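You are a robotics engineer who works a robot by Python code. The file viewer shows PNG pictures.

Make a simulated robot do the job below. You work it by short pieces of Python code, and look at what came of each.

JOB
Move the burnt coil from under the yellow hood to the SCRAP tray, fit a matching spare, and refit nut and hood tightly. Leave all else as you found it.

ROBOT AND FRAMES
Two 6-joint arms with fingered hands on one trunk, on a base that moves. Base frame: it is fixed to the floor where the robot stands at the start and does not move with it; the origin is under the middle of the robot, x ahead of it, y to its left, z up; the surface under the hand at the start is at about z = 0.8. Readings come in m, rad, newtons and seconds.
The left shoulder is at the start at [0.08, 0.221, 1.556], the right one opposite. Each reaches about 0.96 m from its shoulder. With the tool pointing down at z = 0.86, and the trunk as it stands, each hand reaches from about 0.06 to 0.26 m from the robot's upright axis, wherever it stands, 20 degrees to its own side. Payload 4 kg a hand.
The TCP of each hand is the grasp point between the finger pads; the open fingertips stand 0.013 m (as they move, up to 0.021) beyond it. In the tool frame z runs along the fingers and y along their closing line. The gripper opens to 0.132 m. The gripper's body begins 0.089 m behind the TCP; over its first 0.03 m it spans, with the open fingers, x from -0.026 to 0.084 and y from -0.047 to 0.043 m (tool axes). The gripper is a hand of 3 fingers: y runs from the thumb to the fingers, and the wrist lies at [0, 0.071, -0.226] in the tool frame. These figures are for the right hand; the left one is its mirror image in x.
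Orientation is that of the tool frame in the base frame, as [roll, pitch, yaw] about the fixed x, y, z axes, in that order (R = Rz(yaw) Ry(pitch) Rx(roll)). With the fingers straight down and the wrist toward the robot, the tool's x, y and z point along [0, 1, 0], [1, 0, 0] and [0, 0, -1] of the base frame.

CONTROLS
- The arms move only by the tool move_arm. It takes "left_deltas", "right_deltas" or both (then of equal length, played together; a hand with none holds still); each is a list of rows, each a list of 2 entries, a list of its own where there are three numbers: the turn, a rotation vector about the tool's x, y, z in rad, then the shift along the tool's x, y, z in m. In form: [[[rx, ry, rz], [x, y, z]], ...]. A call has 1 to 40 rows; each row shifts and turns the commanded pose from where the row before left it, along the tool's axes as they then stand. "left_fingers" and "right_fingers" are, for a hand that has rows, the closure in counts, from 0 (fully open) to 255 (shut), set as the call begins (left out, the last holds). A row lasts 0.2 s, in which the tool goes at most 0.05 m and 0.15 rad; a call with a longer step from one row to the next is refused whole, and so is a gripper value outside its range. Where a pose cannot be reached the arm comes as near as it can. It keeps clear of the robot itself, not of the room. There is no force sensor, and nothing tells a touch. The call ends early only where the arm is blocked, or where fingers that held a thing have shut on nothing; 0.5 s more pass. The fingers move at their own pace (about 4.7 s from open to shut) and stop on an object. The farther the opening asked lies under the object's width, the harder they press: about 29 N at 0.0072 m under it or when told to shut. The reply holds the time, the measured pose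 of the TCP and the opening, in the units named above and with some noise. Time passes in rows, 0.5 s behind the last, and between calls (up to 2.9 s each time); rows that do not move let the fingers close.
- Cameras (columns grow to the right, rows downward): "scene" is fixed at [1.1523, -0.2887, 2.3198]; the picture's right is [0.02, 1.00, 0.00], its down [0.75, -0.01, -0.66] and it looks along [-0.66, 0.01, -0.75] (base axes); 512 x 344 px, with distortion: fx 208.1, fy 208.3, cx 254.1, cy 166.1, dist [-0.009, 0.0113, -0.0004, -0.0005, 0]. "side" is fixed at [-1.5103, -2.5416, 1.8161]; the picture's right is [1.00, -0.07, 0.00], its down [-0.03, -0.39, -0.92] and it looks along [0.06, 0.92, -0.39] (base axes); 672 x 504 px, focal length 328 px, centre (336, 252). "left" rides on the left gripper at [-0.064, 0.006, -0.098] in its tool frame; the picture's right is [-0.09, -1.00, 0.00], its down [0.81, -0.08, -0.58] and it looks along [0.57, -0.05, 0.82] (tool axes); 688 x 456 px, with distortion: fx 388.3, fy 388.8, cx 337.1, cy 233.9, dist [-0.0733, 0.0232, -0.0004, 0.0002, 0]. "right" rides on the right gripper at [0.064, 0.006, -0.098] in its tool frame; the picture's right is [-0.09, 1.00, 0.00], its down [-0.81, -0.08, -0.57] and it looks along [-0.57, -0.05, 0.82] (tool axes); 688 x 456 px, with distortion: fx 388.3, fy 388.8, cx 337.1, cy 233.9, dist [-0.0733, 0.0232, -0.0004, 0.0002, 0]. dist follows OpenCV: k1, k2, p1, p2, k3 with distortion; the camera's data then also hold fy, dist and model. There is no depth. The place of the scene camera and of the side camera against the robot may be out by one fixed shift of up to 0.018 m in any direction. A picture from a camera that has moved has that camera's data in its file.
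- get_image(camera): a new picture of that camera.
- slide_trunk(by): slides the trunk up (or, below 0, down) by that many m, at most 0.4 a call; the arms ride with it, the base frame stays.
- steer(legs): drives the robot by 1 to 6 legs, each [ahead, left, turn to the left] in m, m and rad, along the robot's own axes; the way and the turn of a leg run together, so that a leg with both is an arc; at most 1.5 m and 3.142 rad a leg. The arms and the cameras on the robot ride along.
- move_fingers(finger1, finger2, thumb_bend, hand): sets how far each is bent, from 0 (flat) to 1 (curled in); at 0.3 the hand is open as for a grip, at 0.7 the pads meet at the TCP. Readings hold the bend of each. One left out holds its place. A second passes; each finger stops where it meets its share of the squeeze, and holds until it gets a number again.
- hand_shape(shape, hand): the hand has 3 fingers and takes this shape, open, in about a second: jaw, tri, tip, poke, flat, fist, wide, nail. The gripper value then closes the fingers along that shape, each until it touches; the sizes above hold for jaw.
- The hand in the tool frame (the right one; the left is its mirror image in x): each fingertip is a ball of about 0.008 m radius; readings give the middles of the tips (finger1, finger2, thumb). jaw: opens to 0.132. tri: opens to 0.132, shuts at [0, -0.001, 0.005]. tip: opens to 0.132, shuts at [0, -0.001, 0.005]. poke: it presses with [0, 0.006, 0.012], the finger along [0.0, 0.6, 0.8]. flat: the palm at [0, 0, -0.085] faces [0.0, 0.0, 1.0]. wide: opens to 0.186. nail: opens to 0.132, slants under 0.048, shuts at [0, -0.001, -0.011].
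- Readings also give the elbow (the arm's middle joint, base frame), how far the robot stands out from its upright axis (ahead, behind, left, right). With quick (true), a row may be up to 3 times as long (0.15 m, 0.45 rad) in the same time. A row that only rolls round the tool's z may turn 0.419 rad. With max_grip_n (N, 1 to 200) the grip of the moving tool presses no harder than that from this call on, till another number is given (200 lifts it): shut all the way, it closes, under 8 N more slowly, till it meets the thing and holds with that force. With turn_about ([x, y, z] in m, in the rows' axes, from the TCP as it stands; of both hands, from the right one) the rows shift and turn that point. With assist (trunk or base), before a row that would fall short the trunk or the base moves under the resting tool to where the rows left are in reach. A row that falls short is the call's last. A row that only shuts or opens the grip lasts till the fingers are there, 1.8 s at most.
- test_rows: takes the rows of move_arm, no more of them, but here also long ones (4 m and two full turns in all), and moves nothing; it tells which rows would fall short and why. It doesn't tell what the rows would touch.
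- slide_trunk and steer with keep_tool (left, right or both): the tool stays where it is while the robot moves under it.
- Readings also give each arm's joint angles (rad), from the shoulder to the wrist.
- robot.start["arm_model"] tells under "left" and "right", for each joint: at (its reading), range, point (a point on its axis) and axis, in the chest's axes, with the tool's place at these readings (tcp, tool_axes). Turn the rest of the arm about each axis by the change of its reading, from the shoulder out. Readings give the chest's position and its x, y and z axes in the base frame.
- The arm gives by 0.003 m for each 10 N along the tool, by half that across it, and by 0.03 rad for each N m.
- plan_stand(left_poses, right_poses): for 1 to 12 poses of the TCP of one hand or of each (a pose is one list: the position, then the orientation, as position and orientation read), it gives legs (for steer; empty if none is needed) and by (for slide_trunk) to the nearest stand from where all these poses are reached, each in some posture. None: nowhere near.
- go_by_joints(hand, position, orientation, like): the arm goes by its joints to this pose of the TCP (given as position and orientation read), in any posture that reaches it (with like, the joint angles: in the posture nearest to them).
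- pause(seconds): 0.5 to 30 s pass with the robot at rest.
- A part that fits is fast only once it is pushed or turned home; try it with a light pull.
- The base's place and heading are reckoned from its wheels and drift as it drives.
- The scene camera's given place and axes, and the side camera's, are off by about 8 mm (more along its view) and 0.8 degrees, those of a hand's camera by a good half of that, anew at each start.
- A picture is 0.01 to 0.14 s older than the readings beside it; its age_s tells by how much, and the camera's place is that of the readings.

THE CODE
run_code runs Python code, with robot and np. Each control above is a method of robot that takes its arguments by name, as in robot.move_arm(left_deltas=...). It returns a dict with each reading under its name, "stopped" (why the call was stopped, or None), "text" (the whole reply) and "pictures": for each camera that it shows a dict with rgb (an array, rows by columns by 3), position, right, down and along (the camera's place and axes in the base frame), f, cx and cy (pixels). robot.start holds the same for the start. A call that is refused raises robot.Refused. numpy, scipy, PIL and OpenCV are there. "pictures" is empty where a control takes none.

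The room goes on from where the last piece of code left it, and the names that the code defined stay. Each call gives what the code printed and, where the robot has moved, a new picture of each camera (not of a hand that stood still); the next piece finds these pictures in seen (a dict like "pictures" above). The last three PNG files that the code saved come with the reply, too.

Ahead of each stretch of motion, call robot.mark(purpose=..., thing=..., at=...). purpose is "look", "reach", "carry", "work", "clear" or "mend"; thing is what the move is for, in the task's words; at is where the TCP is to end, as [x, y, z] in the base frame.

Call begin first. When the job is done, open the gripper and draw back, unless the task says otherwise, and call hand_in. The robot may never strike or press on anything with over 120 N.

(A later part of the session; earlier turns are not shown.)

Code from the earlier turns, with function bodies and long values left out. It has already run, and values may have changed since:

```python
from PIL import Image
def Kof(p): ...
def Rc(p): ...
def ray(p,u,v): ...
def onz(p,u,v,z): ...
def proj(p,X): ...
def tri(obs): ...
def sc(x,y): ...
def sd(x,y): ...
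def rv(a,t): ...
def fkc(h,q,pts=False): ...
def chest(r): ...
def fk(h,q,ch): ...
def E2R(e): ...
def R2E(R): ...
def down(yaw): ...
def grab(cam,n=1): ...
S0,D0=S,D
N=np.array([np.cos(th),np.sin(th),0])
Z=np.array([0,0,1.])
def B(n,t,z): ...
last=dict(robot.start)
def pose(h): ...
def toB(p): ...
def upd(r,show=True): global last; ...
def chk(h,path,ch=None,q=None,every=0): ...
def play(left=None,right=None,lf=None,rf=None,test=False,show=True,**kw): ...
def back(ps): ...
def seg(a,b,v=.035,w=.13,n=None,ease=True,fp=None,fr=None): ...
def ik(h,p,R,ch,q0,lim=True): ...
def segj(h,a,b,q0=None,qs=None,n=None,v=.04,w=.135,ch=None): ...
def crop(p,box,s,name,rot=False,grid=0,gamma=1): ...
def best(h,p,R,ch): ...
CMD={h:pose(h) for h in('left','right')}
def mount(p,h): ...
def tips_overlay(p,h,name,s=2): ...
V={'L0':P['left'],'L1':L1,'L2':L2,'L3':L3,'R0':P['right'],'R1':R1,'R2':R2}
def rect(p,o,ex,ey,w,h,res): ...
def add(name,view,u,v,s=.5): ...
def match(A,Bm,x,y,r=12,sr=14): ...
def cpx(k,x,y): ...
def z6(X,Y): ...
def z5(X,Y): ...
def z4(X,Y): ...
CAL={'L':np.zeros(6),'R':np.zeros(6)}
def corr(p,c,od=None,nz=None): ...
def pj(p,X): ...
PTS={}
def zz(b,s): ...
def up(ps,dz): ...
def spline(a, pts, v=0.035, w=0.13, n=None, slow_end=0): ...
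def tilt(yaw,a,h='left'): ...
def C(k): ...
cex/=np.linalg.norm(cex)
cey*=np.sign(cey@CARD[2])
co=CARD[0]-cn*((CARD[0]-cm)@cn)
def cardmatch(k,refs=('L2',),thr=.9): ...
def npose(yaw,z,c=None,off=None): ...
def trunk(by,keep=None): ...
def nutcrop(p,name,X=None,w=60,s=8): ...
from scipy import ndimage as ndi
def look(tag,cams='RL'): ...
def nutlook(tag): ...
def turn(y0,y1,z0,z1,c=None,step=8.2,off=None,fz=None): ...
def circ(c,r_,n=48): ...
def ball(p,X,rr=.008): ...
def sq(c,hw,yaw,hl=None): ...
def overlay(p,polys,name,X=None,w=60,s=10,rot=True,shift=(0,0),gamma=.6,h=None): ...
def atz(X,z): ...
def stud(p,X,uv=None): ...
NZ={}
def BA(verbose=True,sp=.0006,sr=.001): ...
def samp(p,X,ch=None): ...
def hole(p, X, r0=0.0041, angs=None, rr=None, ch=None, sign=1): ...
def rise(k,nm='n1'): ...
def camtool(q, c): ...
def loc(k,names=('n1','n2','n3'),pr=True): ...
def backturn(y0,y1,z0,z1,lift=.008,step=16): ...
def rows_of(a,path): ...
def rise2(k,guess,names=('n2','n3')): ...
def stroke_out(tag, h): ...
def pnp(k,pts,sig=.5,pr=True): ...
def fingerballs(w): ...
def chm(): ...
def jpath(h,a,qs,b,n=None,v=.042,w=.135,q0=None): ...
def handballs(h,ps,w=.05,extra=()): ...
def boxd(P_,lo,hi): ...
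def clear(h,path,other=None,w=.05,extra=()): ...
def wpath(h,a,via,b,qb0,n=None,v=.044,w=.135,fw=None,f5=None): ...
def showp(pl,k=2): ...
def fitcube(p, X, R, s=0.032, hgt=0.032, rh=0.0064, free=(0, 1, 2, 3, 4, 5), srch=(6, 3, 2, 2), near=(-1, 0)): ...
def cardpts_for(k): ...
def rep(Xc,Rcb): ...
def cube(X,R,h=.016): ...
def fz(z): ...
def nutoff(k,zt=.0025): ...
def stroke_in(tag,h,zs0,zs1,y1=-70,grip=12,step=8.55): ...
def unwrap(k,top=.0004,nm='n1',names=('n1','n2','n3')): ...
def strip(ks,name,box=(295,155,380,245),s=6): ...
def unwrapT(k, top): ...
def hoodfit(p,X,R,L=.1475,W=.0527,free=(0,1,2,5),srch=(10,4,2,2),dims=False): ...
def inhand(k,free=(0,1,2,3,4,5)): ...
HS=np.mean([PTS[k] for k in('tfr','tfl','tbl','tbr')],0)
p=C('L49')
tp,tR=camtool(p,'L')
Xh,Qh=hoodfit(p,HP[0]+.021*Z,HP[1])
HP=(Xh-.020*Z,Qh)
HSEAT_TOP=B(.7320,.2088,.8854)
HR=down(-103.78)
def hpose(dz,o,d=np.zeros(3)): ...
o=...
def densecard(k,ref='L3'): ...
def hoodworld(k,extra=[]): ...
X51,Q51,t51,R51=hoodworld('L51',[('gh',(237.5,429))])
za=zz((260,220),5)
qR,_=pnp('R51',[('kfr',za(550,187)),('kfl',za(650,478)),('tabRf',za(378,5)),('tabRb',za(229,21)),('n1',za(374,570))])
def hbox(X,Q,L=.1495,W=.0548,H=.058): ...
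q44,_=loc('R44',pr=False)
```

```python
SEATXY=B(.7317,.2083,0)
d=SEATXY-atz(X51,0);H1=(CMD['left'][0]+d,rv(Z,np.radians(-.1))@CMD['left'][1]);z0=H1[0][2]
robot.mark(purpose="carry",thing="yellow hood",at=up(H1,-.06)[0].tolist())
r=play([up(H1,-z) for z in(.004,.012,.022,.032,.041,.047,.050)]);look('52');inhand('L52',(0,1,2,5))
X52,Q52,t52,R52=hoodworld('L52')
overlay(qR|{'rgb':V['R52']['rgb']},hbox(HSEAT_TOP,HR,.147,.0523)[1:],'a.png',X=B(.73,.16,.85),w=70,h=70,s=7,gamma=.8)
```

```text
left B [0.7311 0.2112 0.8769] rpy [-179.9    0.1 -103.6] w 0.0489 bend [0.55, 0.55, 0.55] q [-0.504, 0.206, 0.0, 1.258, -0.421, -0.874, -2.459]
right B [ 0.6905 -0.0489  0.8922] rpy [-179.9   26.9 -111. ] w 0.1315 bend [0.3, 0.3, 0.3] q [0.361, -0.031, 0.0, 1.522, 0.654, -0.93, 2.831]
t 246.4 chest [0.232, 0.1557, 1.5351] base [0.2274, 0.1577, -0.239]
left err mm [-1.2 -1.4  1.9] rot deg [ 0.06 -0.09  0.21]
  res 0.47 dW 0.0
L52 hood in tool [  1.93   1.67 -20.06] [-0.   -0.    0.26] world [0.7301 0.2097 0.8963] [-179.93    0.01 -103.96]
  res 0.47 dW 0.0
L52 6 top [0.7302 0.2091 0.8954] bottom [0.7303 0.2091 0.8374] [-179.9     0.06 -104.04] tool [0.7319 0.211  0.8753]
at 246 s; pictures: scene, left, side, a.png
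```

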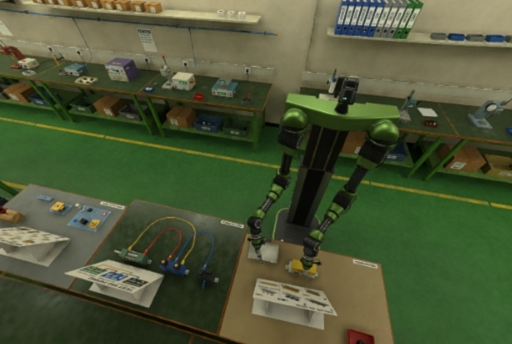

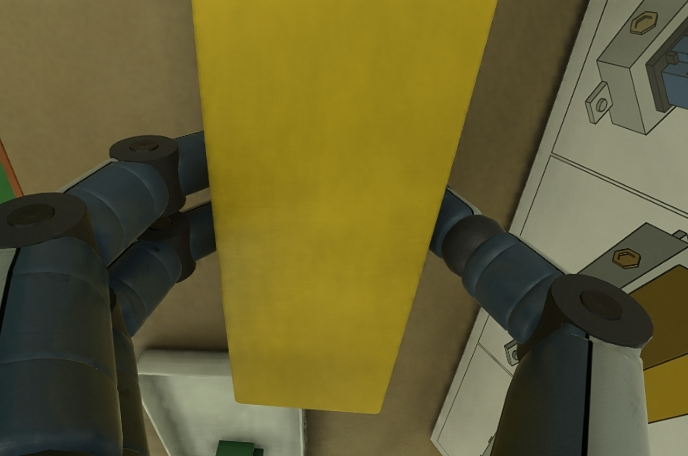

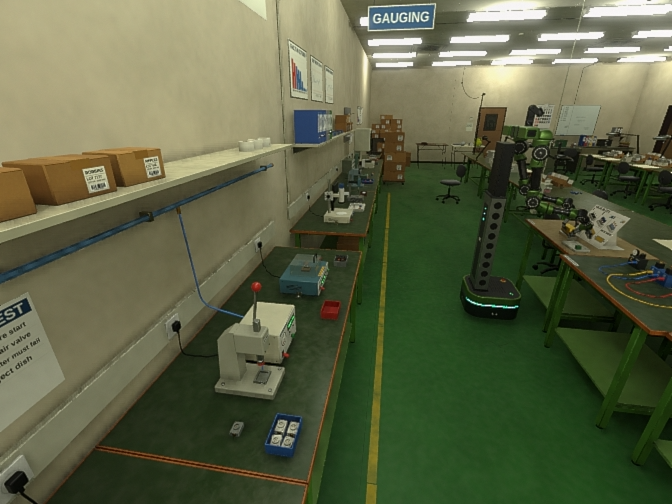

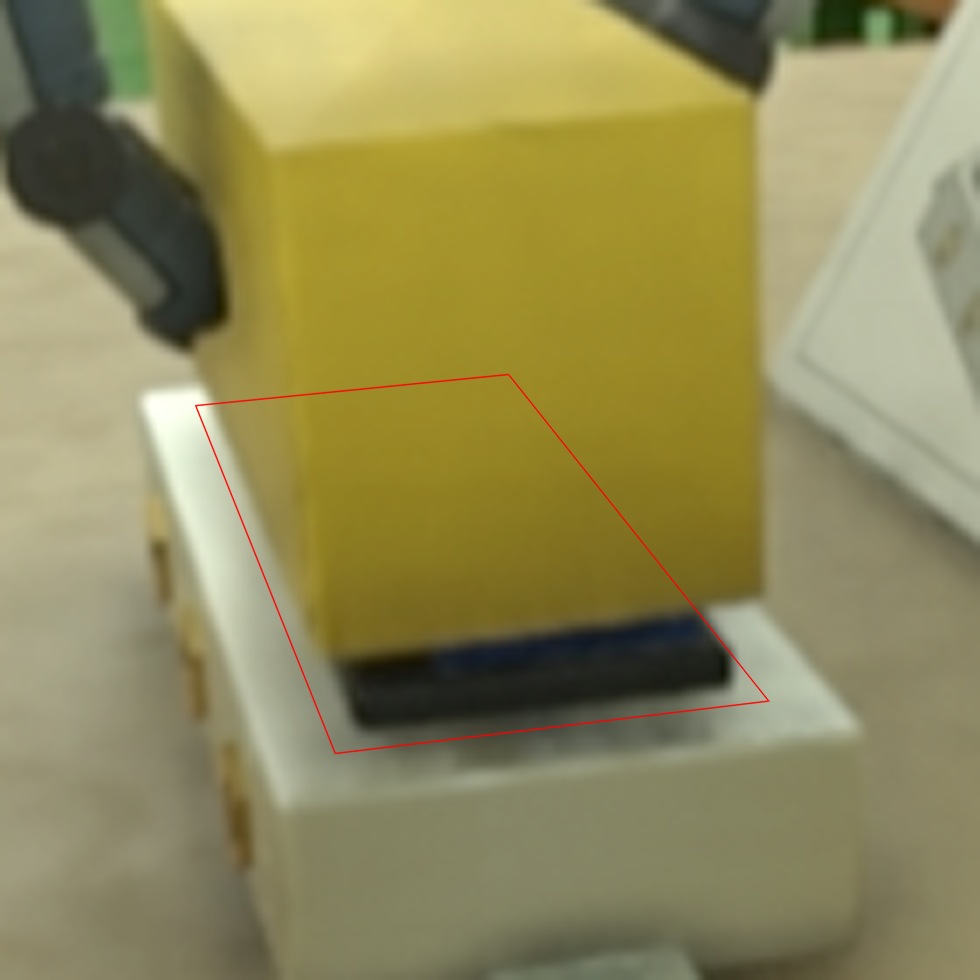

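```python
V['R52']=grab('right',10)
def edge_scan(p,A_,B_,sr=4,n=12,chf=None):
    X=np.array([A_+(B_-A_)*s for s in np.linspace(0,1,n)]);uv=pj(p,X);d=uv[-1]-uv[0];nn=np.array([-d[1],d[0]])/np.linalg.norm(d);o=np.arange(-sr,sr+.01,.05)
    G=uv[:,None]+nn*o[None,:,None];a=p['rgb'].astype(float)
    g=sum(np.gradient(ndi.map_coordinates(a[...,c],[G[...,1],G[...,0]],order=3).mean(0))**2 for c in range(3));px=o[g.argmax()]
    sc_=((pj(p,X+.001*N)-uv)@nn).mean();return round(px/sc_,2)
for k,(X_,Q_) in(('R51',(X51,Q51)),('R52',(X52,Q52))):
    p=qR|{'rgb':V[k]['rgb']};zt=X_[2]
    print(k,'block back edge',edge_scan(p,B(.7665,.125,.805),B(.7665,.125,.824)),'block front top',edge_scan(p,B(.6976,.2929,.81),B(.6976,.2929,.825)),'plate back',edge_scan(p,B(.755,.139,.829),B(.755,.139,.832),n=4))
    for za_,zb_ in((.003,.025),(.03,.052)):
        print('   hood back corner',edge_scan(p,B(.758,.136,zt-za_),B(.758,.136,zt-zb_)),'front near',edge_scan(p,B(.706,.1355,zt-za_),B(.706,.1355,zt-zb_)),'front far',edge_scan(p,B(.7055,.282,zt-za_),B(.7055,.282,zt-zb_+.012)))
overlay(qR|{'rgb':V['R52']['rgb']},hbox(X52+.002*Z,Q52,.147,.0523)+[np.array([B(.6979,.2929,.8273),B(.6979,.1246,.8273),B(.7662,.1246,.8273)])],'a.png',X=B(.73,.16,.85),w=70,h=70,s=8,gamma=.8)
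inhand('L52');inhand('L51');inhand('L6');inhand('L5');
```

```text
R51 block back edge 0.09 block front top 1.76 plate back -0.0
   hood back corner 2.62 front near 1.26 front far -4.09
   hood back corner 2.88 front near 2.8 front far 0.58
R52 block back edge 1.22 block front top 1.52 plate back 0.04
   hood back corner -0.77 front near -1.89 front far -2.47
   hood back corner -0.13 front near -2.24 front far 4.42
  res 0.36 dW 0.0
L52 hood in tool [  0.8    1.57 -20.48] [0.61 0.2  0.06] world [0.7302 0.2108 0.8967] [-179.32   -0.18 -103.77]
  res 0.2 dW 0.0
L51 hood in tool [  1.86   1.35 -20.12] [ 0.34  0.03 -0.07] world [0.7319 0.2066 0.9444] [-179.53   -0.   -103.69]
  res 0.25 dW 0.0
L6 hood in tool [  0.71  -0.15 -20.31] [-0.16  0.19  0.33] world [0.731  0.2085 0.9623] [ 179.73   -0.14 -103.89]
  res 0.28 dW 0.0
L5 hood in tool [  0.81  -0.49 -20.42] [-0.62  0.13  0.29] world [0.7326 0.2094 0.8853] [ 179.21   -0.11 -103.77]
at 246 s; pictures: a.png
```

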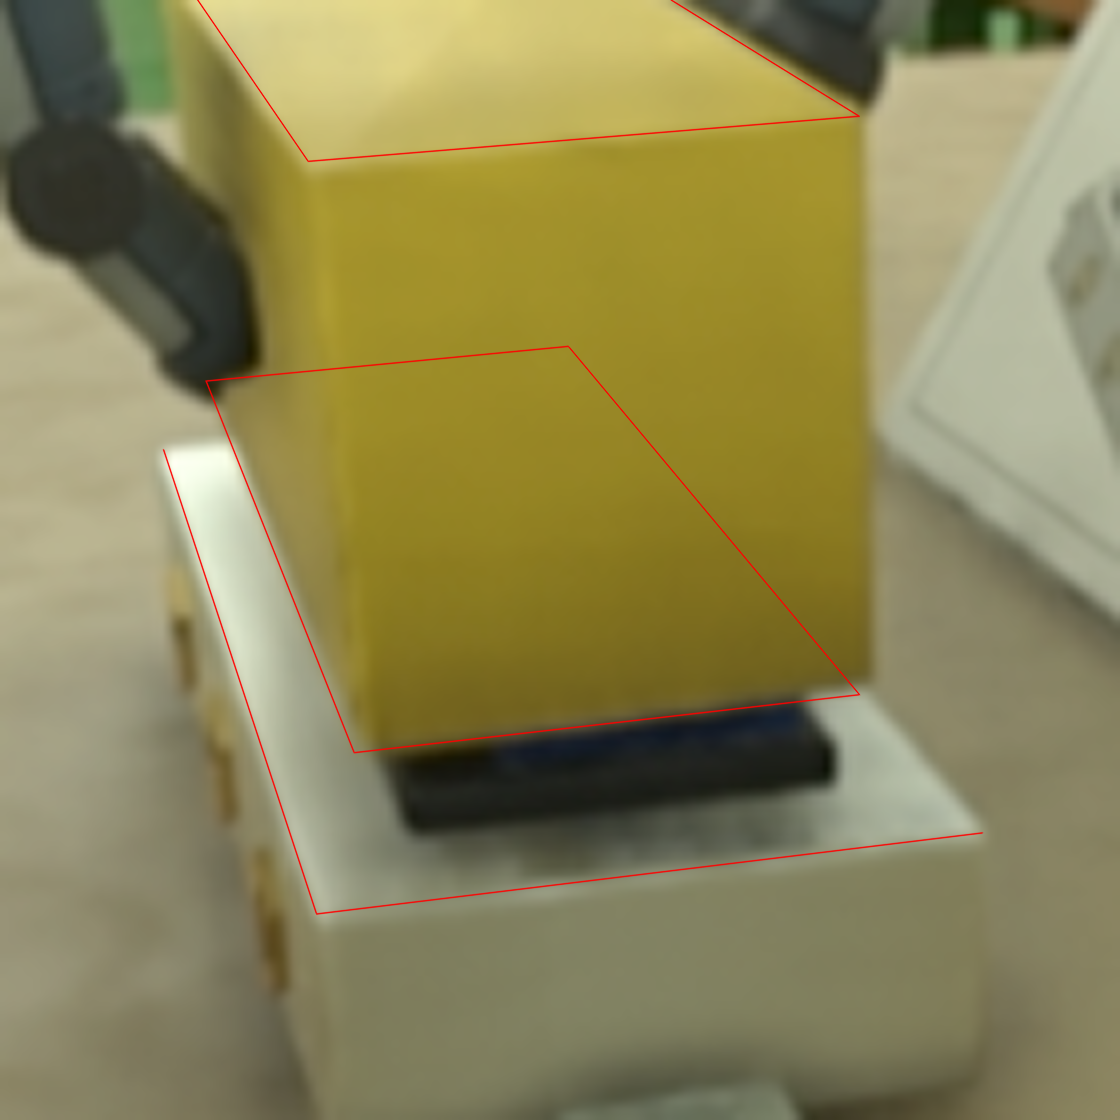

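```python
H2=(H1[0]+B(.0005,-.0007,0),H1[1])
robot.mark(purpose="carry",thing="yellow hood",at=up(H2,-.062)[0].tolist())
r=play([up(H2,-z) for z in(.052,.0545,.057,.0595,.062)]);look('53');inhand('L53')
X53,Q53,t53,R53=hoodworld('L53')
overlay(qR|{'rgb':V['R53']['rgb']},[],'a.png',X=B(.73,.16,.85),w=70,h=70,s=7,gamma=.8)
```

```text
left B [0.7316 0.2123 0.8679] rpy [-179.9   -0.1 -103.6] w 0.0489 bend [0.55, 0.55, 0.55] q [-0.501, 0.215, 0.0, 1.22, -0.428, -0.845, -2.447]
right B [ 0.6901 -0.0488  0.8924] rpy [-179.9   26.9 -111. ] w 0.1315 bend [0.3, 0.3, 0.3] q [0.361, -0.03, 0.0, 1.522, 0.654, -0.93, 2.829]
t 247.6 chest [0.2304, 0.1555, 1.5356] base [0.2274, 0.1577, -0.239]
left err mm [-1.2  0.4  4.9] rot deg [-0.06 -0.09  0.21]
  res 0.41 dW 0.0
L53 hood in tool [  1.52   0.86 -20.57] [-0.28  1.77  0.25] world [0.7318 0.2101 0.8874] [ 179.73   -1.92 -103.88]
  res 0.53 dW 0.0
L53 4 top [0.7313 0.2056 0.8881] bottom [0.7314 0.2055 0.8301] [-179.96   -0.16 -103.41] tool [0.7323 0.2112 0.8675]
at 248 s; pictures: scene, left, side, a.png
```

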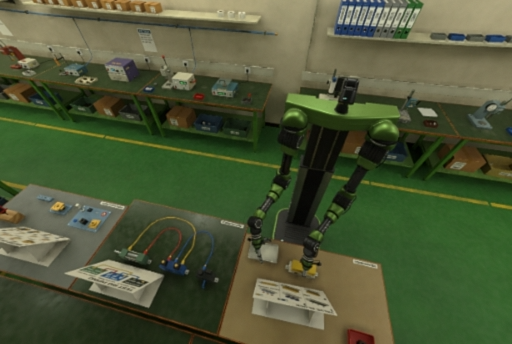

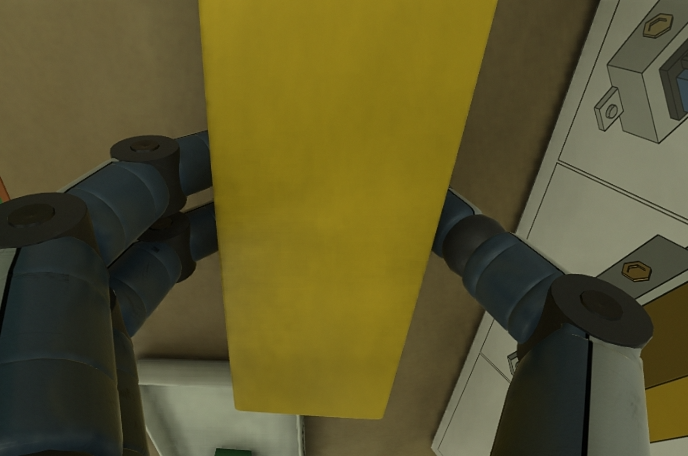

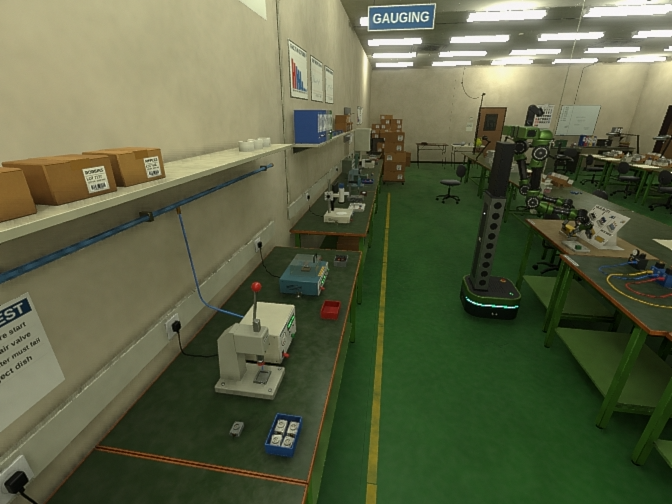

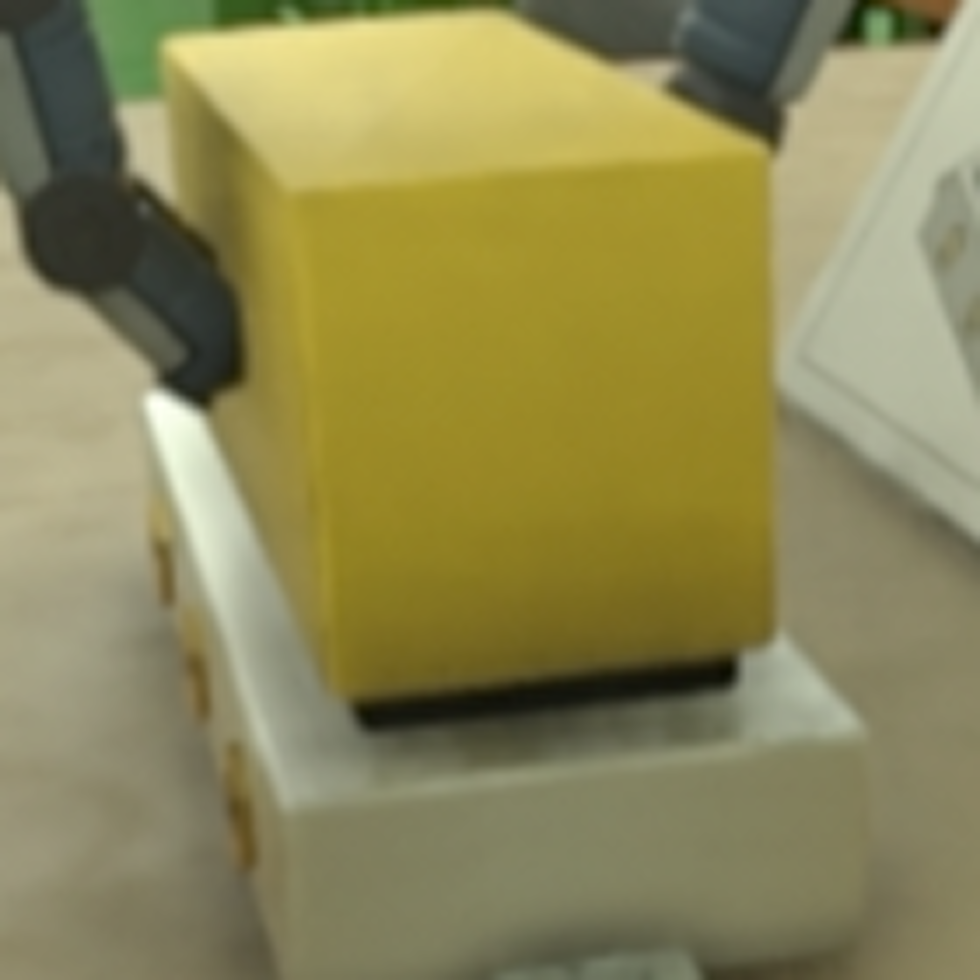

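```python
H3=(H2[0]+B(0,-.0028,0),H2[1])
robot.mark(purpose="mend",thing="yellow hood",at=up(H3,-.062)[0].tolist())
r=play([up(((H2[0]+H3[0])/2,H2[1]),-.0595),up(H3,-.0595),up(H3,-.061),up(H3,-.0625)]);look('54');inhand('L54')
X54,Q54,t54,R54=hoodworld('L54')
overlay(qR|{'rgb':V['R54']['rgb']},[],'a.png',X=B(.73,.16,.85),w=70,h=70,s=7,gamma=.8)
```

```text
left B [0.7328 0.2095 0.8649] rpy [ 179.9    0.2 -103.7] w 0.0489 bend [0.55, 0.55, 0.55] q [-0.508, 0.223, 0.0, 1.203, -0.436, -0.843, -2.436]
right B [ 0.6904 -0.0487  0.8924] rpy [-179.9   26.9 -110.9] w 0.1315 bend [0.3, 0.3, 0.3] q [0.361, -0.03, 0.0, 1.522, 0.654, -0.93, 2.831]
t 248.7 chest [0.2307, 0.1555, 1.5355] base [0.2274, 0.1577, -0.239]
left err mm [0.  0.4 2.4] rot deg [0.17 0.15 0.09]
  res 0.3 dW 0.0
L54 hood in tool [  0.52   0.76 -20.79] [-0.24  0.13  0.09] world [0.7317 0.2092 0.8856] [ 179.77   -0.07 -103.88]
  res 0.42 dW 0.0
L54 5 top [0.7319 0.2082 0.8852] bottom [0.7319 0.2082 0.8272] [-179.96    0.03 -103.85] tool [0.7327 0.2092 0.8645]
at 249 s; pictures: scene, side, a.png
```

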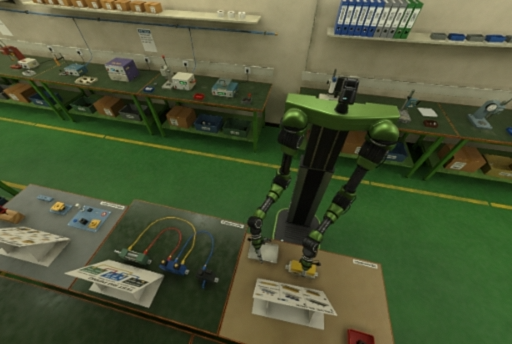

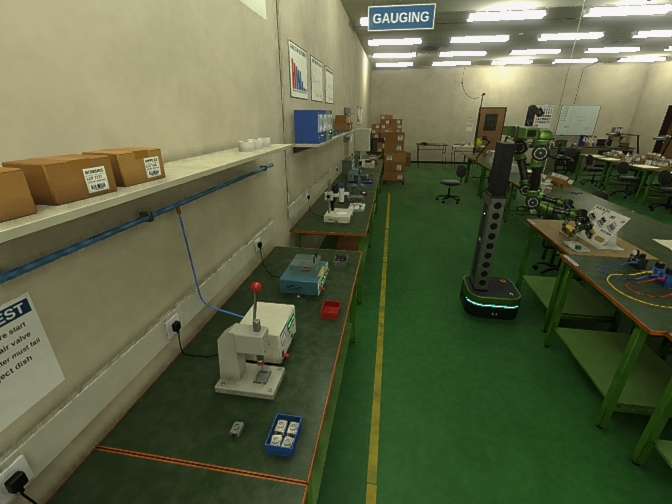

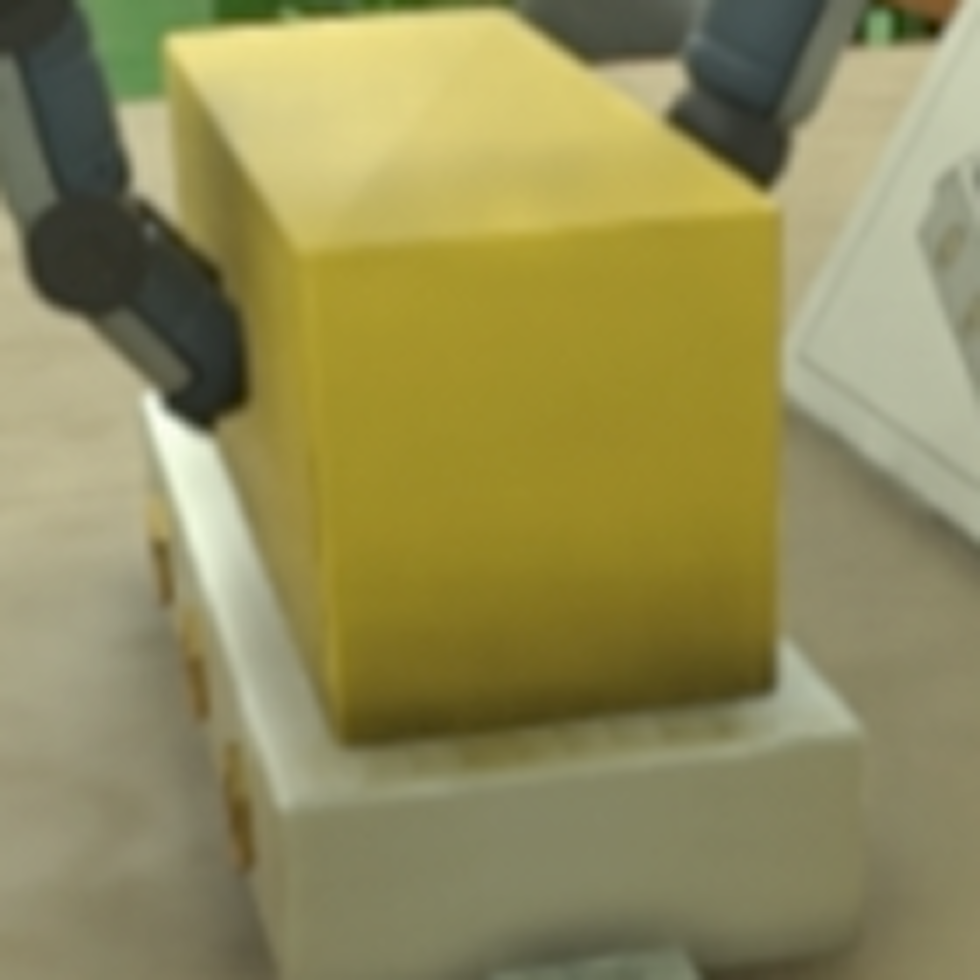

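```python
def hoodz(k):
    # top edges of the hood against the block's edge in the right picture, in mm
    p=qR|{'rgb':V[k]['rgb']};a=p['rgb'].astype(float);out=[]
    for A_,B_ in[(B(.712,.135,.8865),B(.752,.135,.8865)),(B(.712,.282,.8865),B(.74,.282,.8865)),(B(.705,.1246,.8273),B(.76,.1246,.8273))]:
        X=np.array([A_+(B_-A_)*s for s in np.linspace(0,1,30)]);o=np.arange(-.004,.004,.00004)
        G=np.array([pj(p,X+z*Z) for z in o]);g=sum(np.gradient(ndi.map_coordinates(a[...,c],[G[...,1],G[...,0]],order=3).mean(1))**2 for c in range(3));w=np.maximum(0,g-.5*g.max());out.append((o*w).sum()/w.sum()*1000)
    return np.round([out[0]-out[2],out[1]-out[2]],2)
robot.mark(purpose="work",thing="yellow hood",at=up(H3,-.061)[0].tolist())
r=play([up(H3,-z) for z in(.065,.067,.069,.069)]);look('55');inhand('L55');print('seated',hoodz('R54'),'pressed',hoodz('R55'))
r=play([up(H3,-z) for z in(.065,.061,.059)]);look('56');inhand('L56');print('pulled',hoodz('R56'));hoodworld('L56')
overlay(qR|{'rgb':V['R56']['rgb']},[],'a.png',X=B(.73,.16,.85),w=70,h=70,s=7,gamma=.8)
```

```text
left B [0.7328 0.21   0.8638] rpy [ 180.     0.1 -103.7] w 0.0489 bend [0.55, 0.55, 0.55] q [-0.504, 0.229, 0.0, 1.19, -0.435, -0.834, -2.436]
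right B [ 0.6892 -0.049   0.8935] rpy [-179.9   26.9 -110.9] w 0.1315 bend [0.3, 0.3, 0.3] q [0.36, -0.028, 0.0, 1.517, 0.654, -0.929, 2.829]
t 249.5 chest [0.2295, 0.1572, 1.5363] base [0.2274, 0.1578, -0.239]
left err mm [-0.   0.9  7.8] rot deg [0.06 0.03 0.09]
  res 0.44 dW 0.0
L55 hood in tool [  1.29   0.92 -21.31] [0.94 0.17 0.06] world [0.7314 0.208  0.8843] [-178.98   -0.19 -103.87]
seated [-0.6   0.34] pressed [-5.34 -4.96]
left B [0.7324 0.2094 0.8643] rpy [ 179.8    0.1 -103.7] w 0.0489 bend [0.55, 0.55, 0.55] q [-0.508, 0.22, 0.0, 1.21, -0.433, -0.848, -2.44]
right B [ 0.6917 -0.0491  0.8935] rpy [ 180.    26.9 -111.1] w 0.1315 bend [0.3, 0.3, 0.3] q [0.361, -0.03, 0.0, 1.524, 0.653, -0.93, 2.831]
t 250.4 chest [0.2334, 0.1559, 1.5356] base [0.2275, 0.1577, -0.239]
left err mm [-0.4  0.3 -1.7] rot deg [0.11 0.21 0.09]
  res 0.27 dW 0.0
L56 hood in tool [  0.38   0.5  -20.47] [-0.35  0.32  0.14] world [0.7325 0.2089 0.8842] [ 179.53   -0.18 -103.97]
pulled [-0.39 -0.01]
  res 0.38 dW 0.0
L56 6 top [0.7317 0.2079 0.8848] bottom [0.7315 0.2078 0.8268] [ 179.86   -0.04 -103.78] tool [0.7321 0.2096 0.8646]
at 250 s; pictures: scene, side, a.png
```

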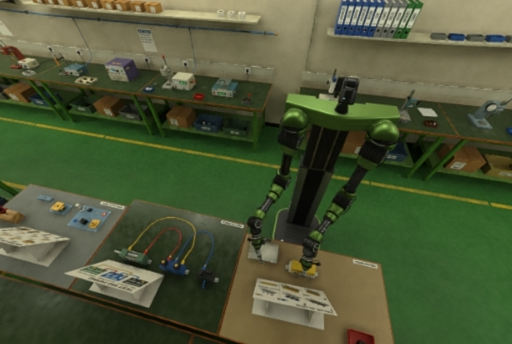

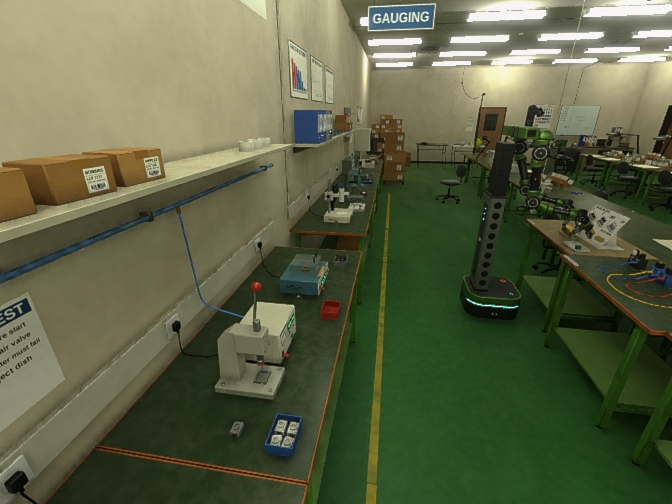

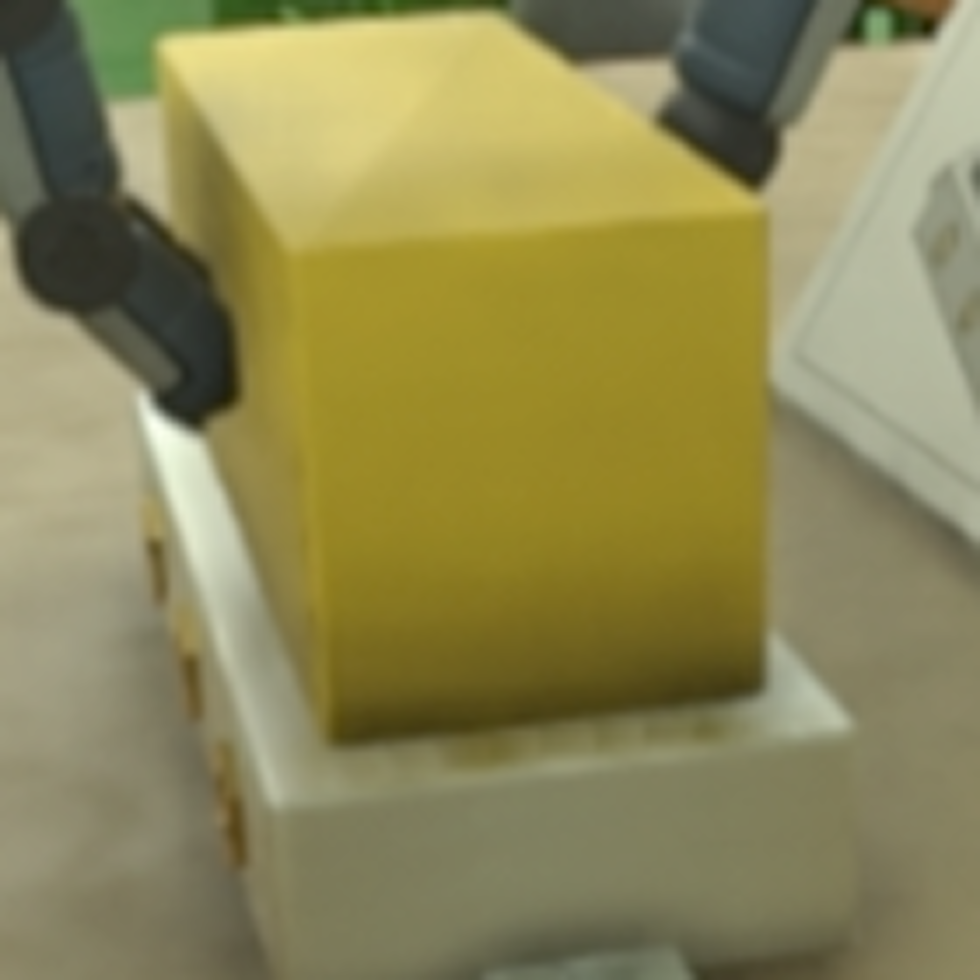

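```python
n_=up(H3,-.061)
Lend=(B(.62,.33,.99),tilt(-82,15))
pl=[n_]*3+[up(n_,.006),up(n_,.022)]+spline(up(n_,.022),[(n_[0]+B(-.004,.004,.055),n_[1]),Lend])
Rend=(B(.64,-.07,.97),tilt(-108,22,'right'))
pr=[CMD['right']]*5+seg(CMD['right'],Rend,n=len(pl)-5)
chk('left',pl,ch=chm());chk('right',pr,ch=chm());clear('left',pl[5:],pr[5:],.132)
t=play(pl,pr,test=True)
if 'every row' in t['text']:
    robot.mark(purpose="clear",thing="yellow hood",at=Lend[0].tolist())
    r=play(pl,pr,lf=0);look('57')
    S1=grab('scene',8)
    Image.fromarray(np.hstack([S0['rgb'][225:344,225:400],S1['rgb'][225:344,225:400]])).resize((1575,535),Image.BICUBIC).save('a.png')
    overlay(C('L57'),hbox(HSEAT_TOP,HR,.147,.0523),'b.png',X=B(.73,.21,.86),w=140,h=110,s=4,gamma=.7)
    print('green',proj(C('R57'),PTS['gh']))
```

```text
left n 12 worst 0.0 qmin [-0.51 -0.28  1.22 -0.43 -1.16 -2.5 ] qmax [-0.27  0.22  2.1  -0.26 -0.85 -2.37] end [-0.27 -0.28  2.1  -0.26 -1.12 -2.37]
right n 12 worst 0.0 qmin [ 0.37 -0.15  1.53  0.56 -1.2   2.83] qmax [ 0.44 -0.04  1.9   0.66 -0.94  2.86] end [ 0.44 -0.15  1.9   0.56 -1.2   2.86]
left clear card,block,hood,green,hand,bench [0.061 0.033 0.116 0.284 0.212 0.089] [0 0 6 0 0 0]
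every row is in reach
left fingertips at the last pose, as now bent (base frame): [[0.647, 0.176, 0.983], [0.651, 0.153, 0.989], [0.713, 0.173, 0.988]]
right fingertips at the last pose, as now bent (base frame): [[0.531, -0.208, 0.962], [0.538, -0.187, 0.971], [0.676, -0.244, 0.968]]
left B [0.6208 0.33   0.9908] rpy [-179.9  -14.7  -82.3] w 0.1316 bend [0.3, 0.3, 0.27] q [-0.265, -0.272, 0.0, 2.086, -0.26, -1.117, -2.374]
right B [ 0.6384 -0.07    0.97  ] rpy [-180.    22.  -107.9] w 0.1315 bend [0.3, 0.3, 0.3] q [0.433, -0.147, 0.0, 1.89, 0.564, -1.19, 2.857]
t 254.0 chest [0.2306, 0.1561, 1.536] base [0.2274, 0.1577, -0.239]
left err mm [ 0.8 -0.   0.8] rot deg [ 0.29  0.02 -0.25]
right err mm [-1.6 -0.   0. ] rot deg [-0.   -0.03  0.1 ]
green [[248.0184 -67.4976]]
at 254 s; pictures: scene, right, left, side, a.png, b.png
```

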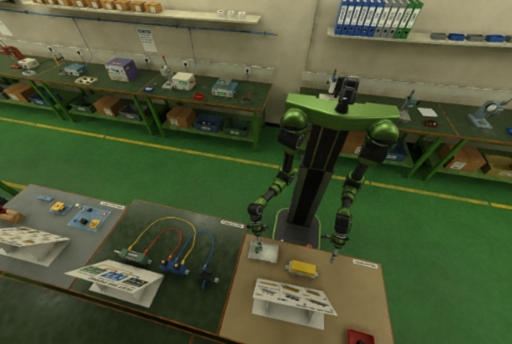

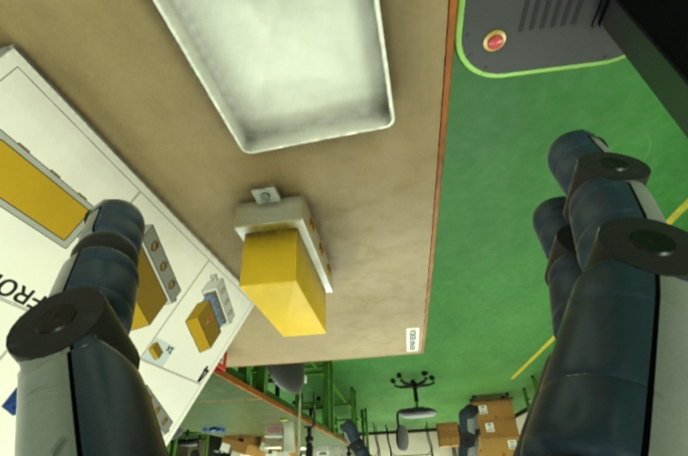

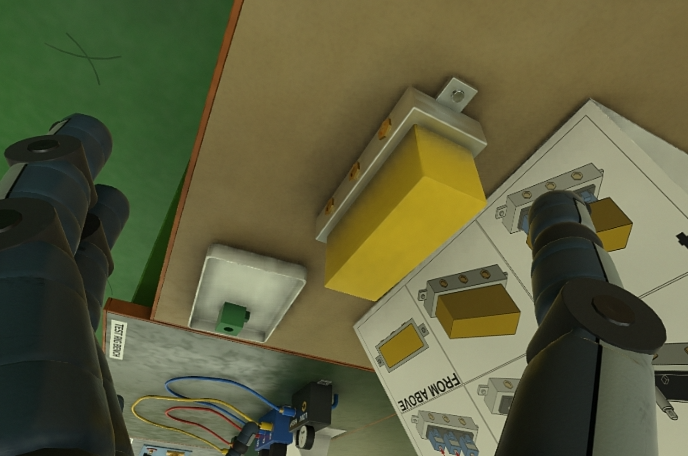

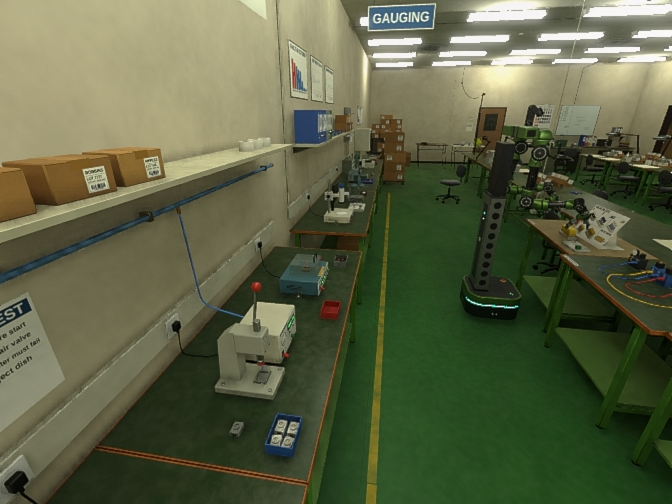

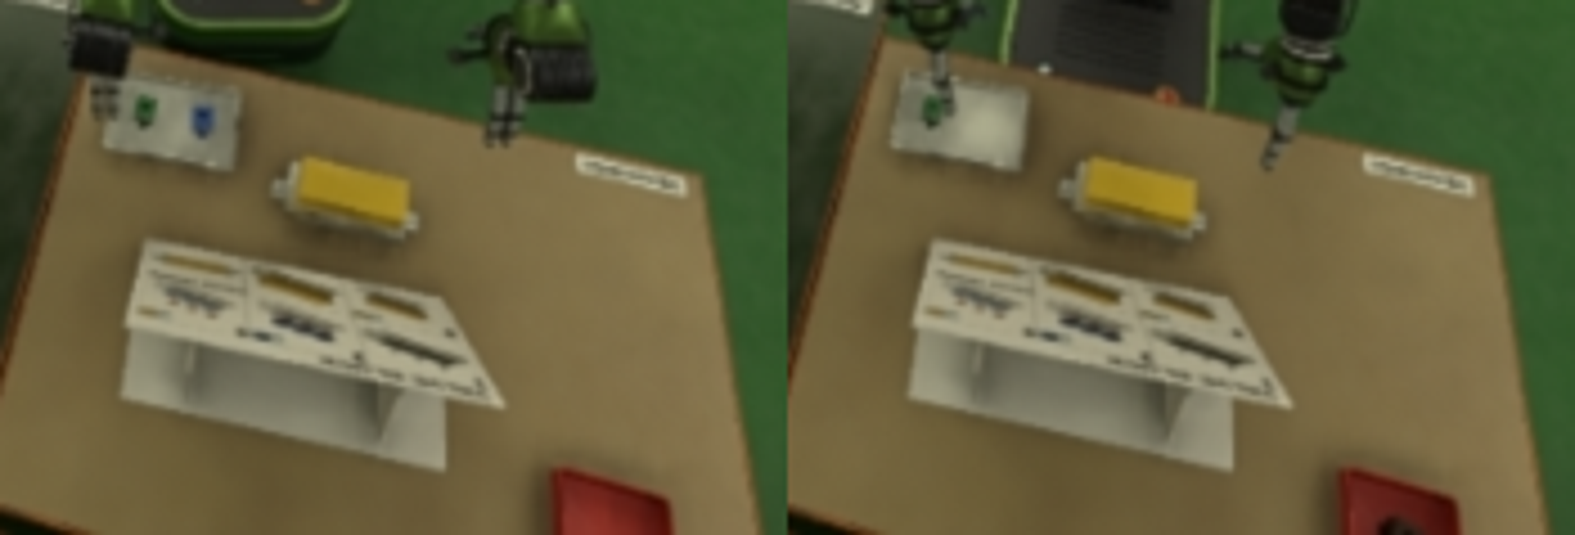

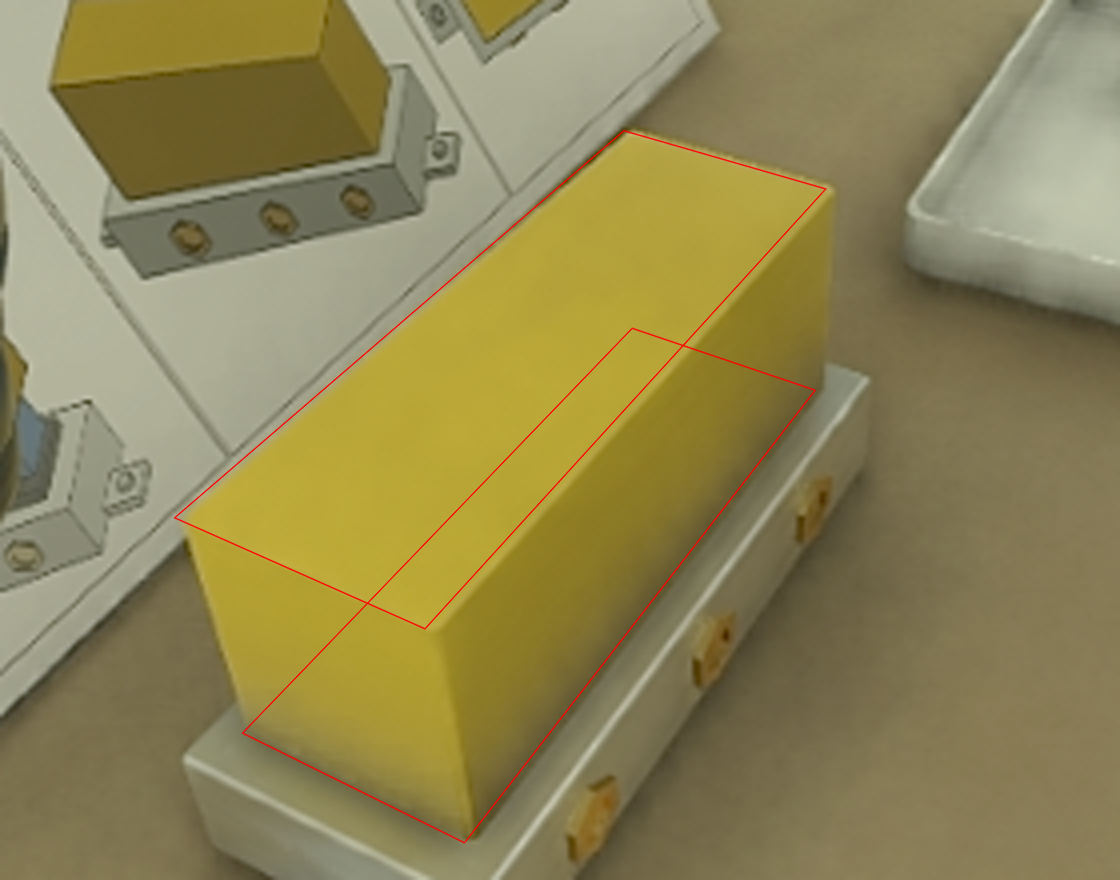

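Request:
hand_in()

```text
Handed in.
```

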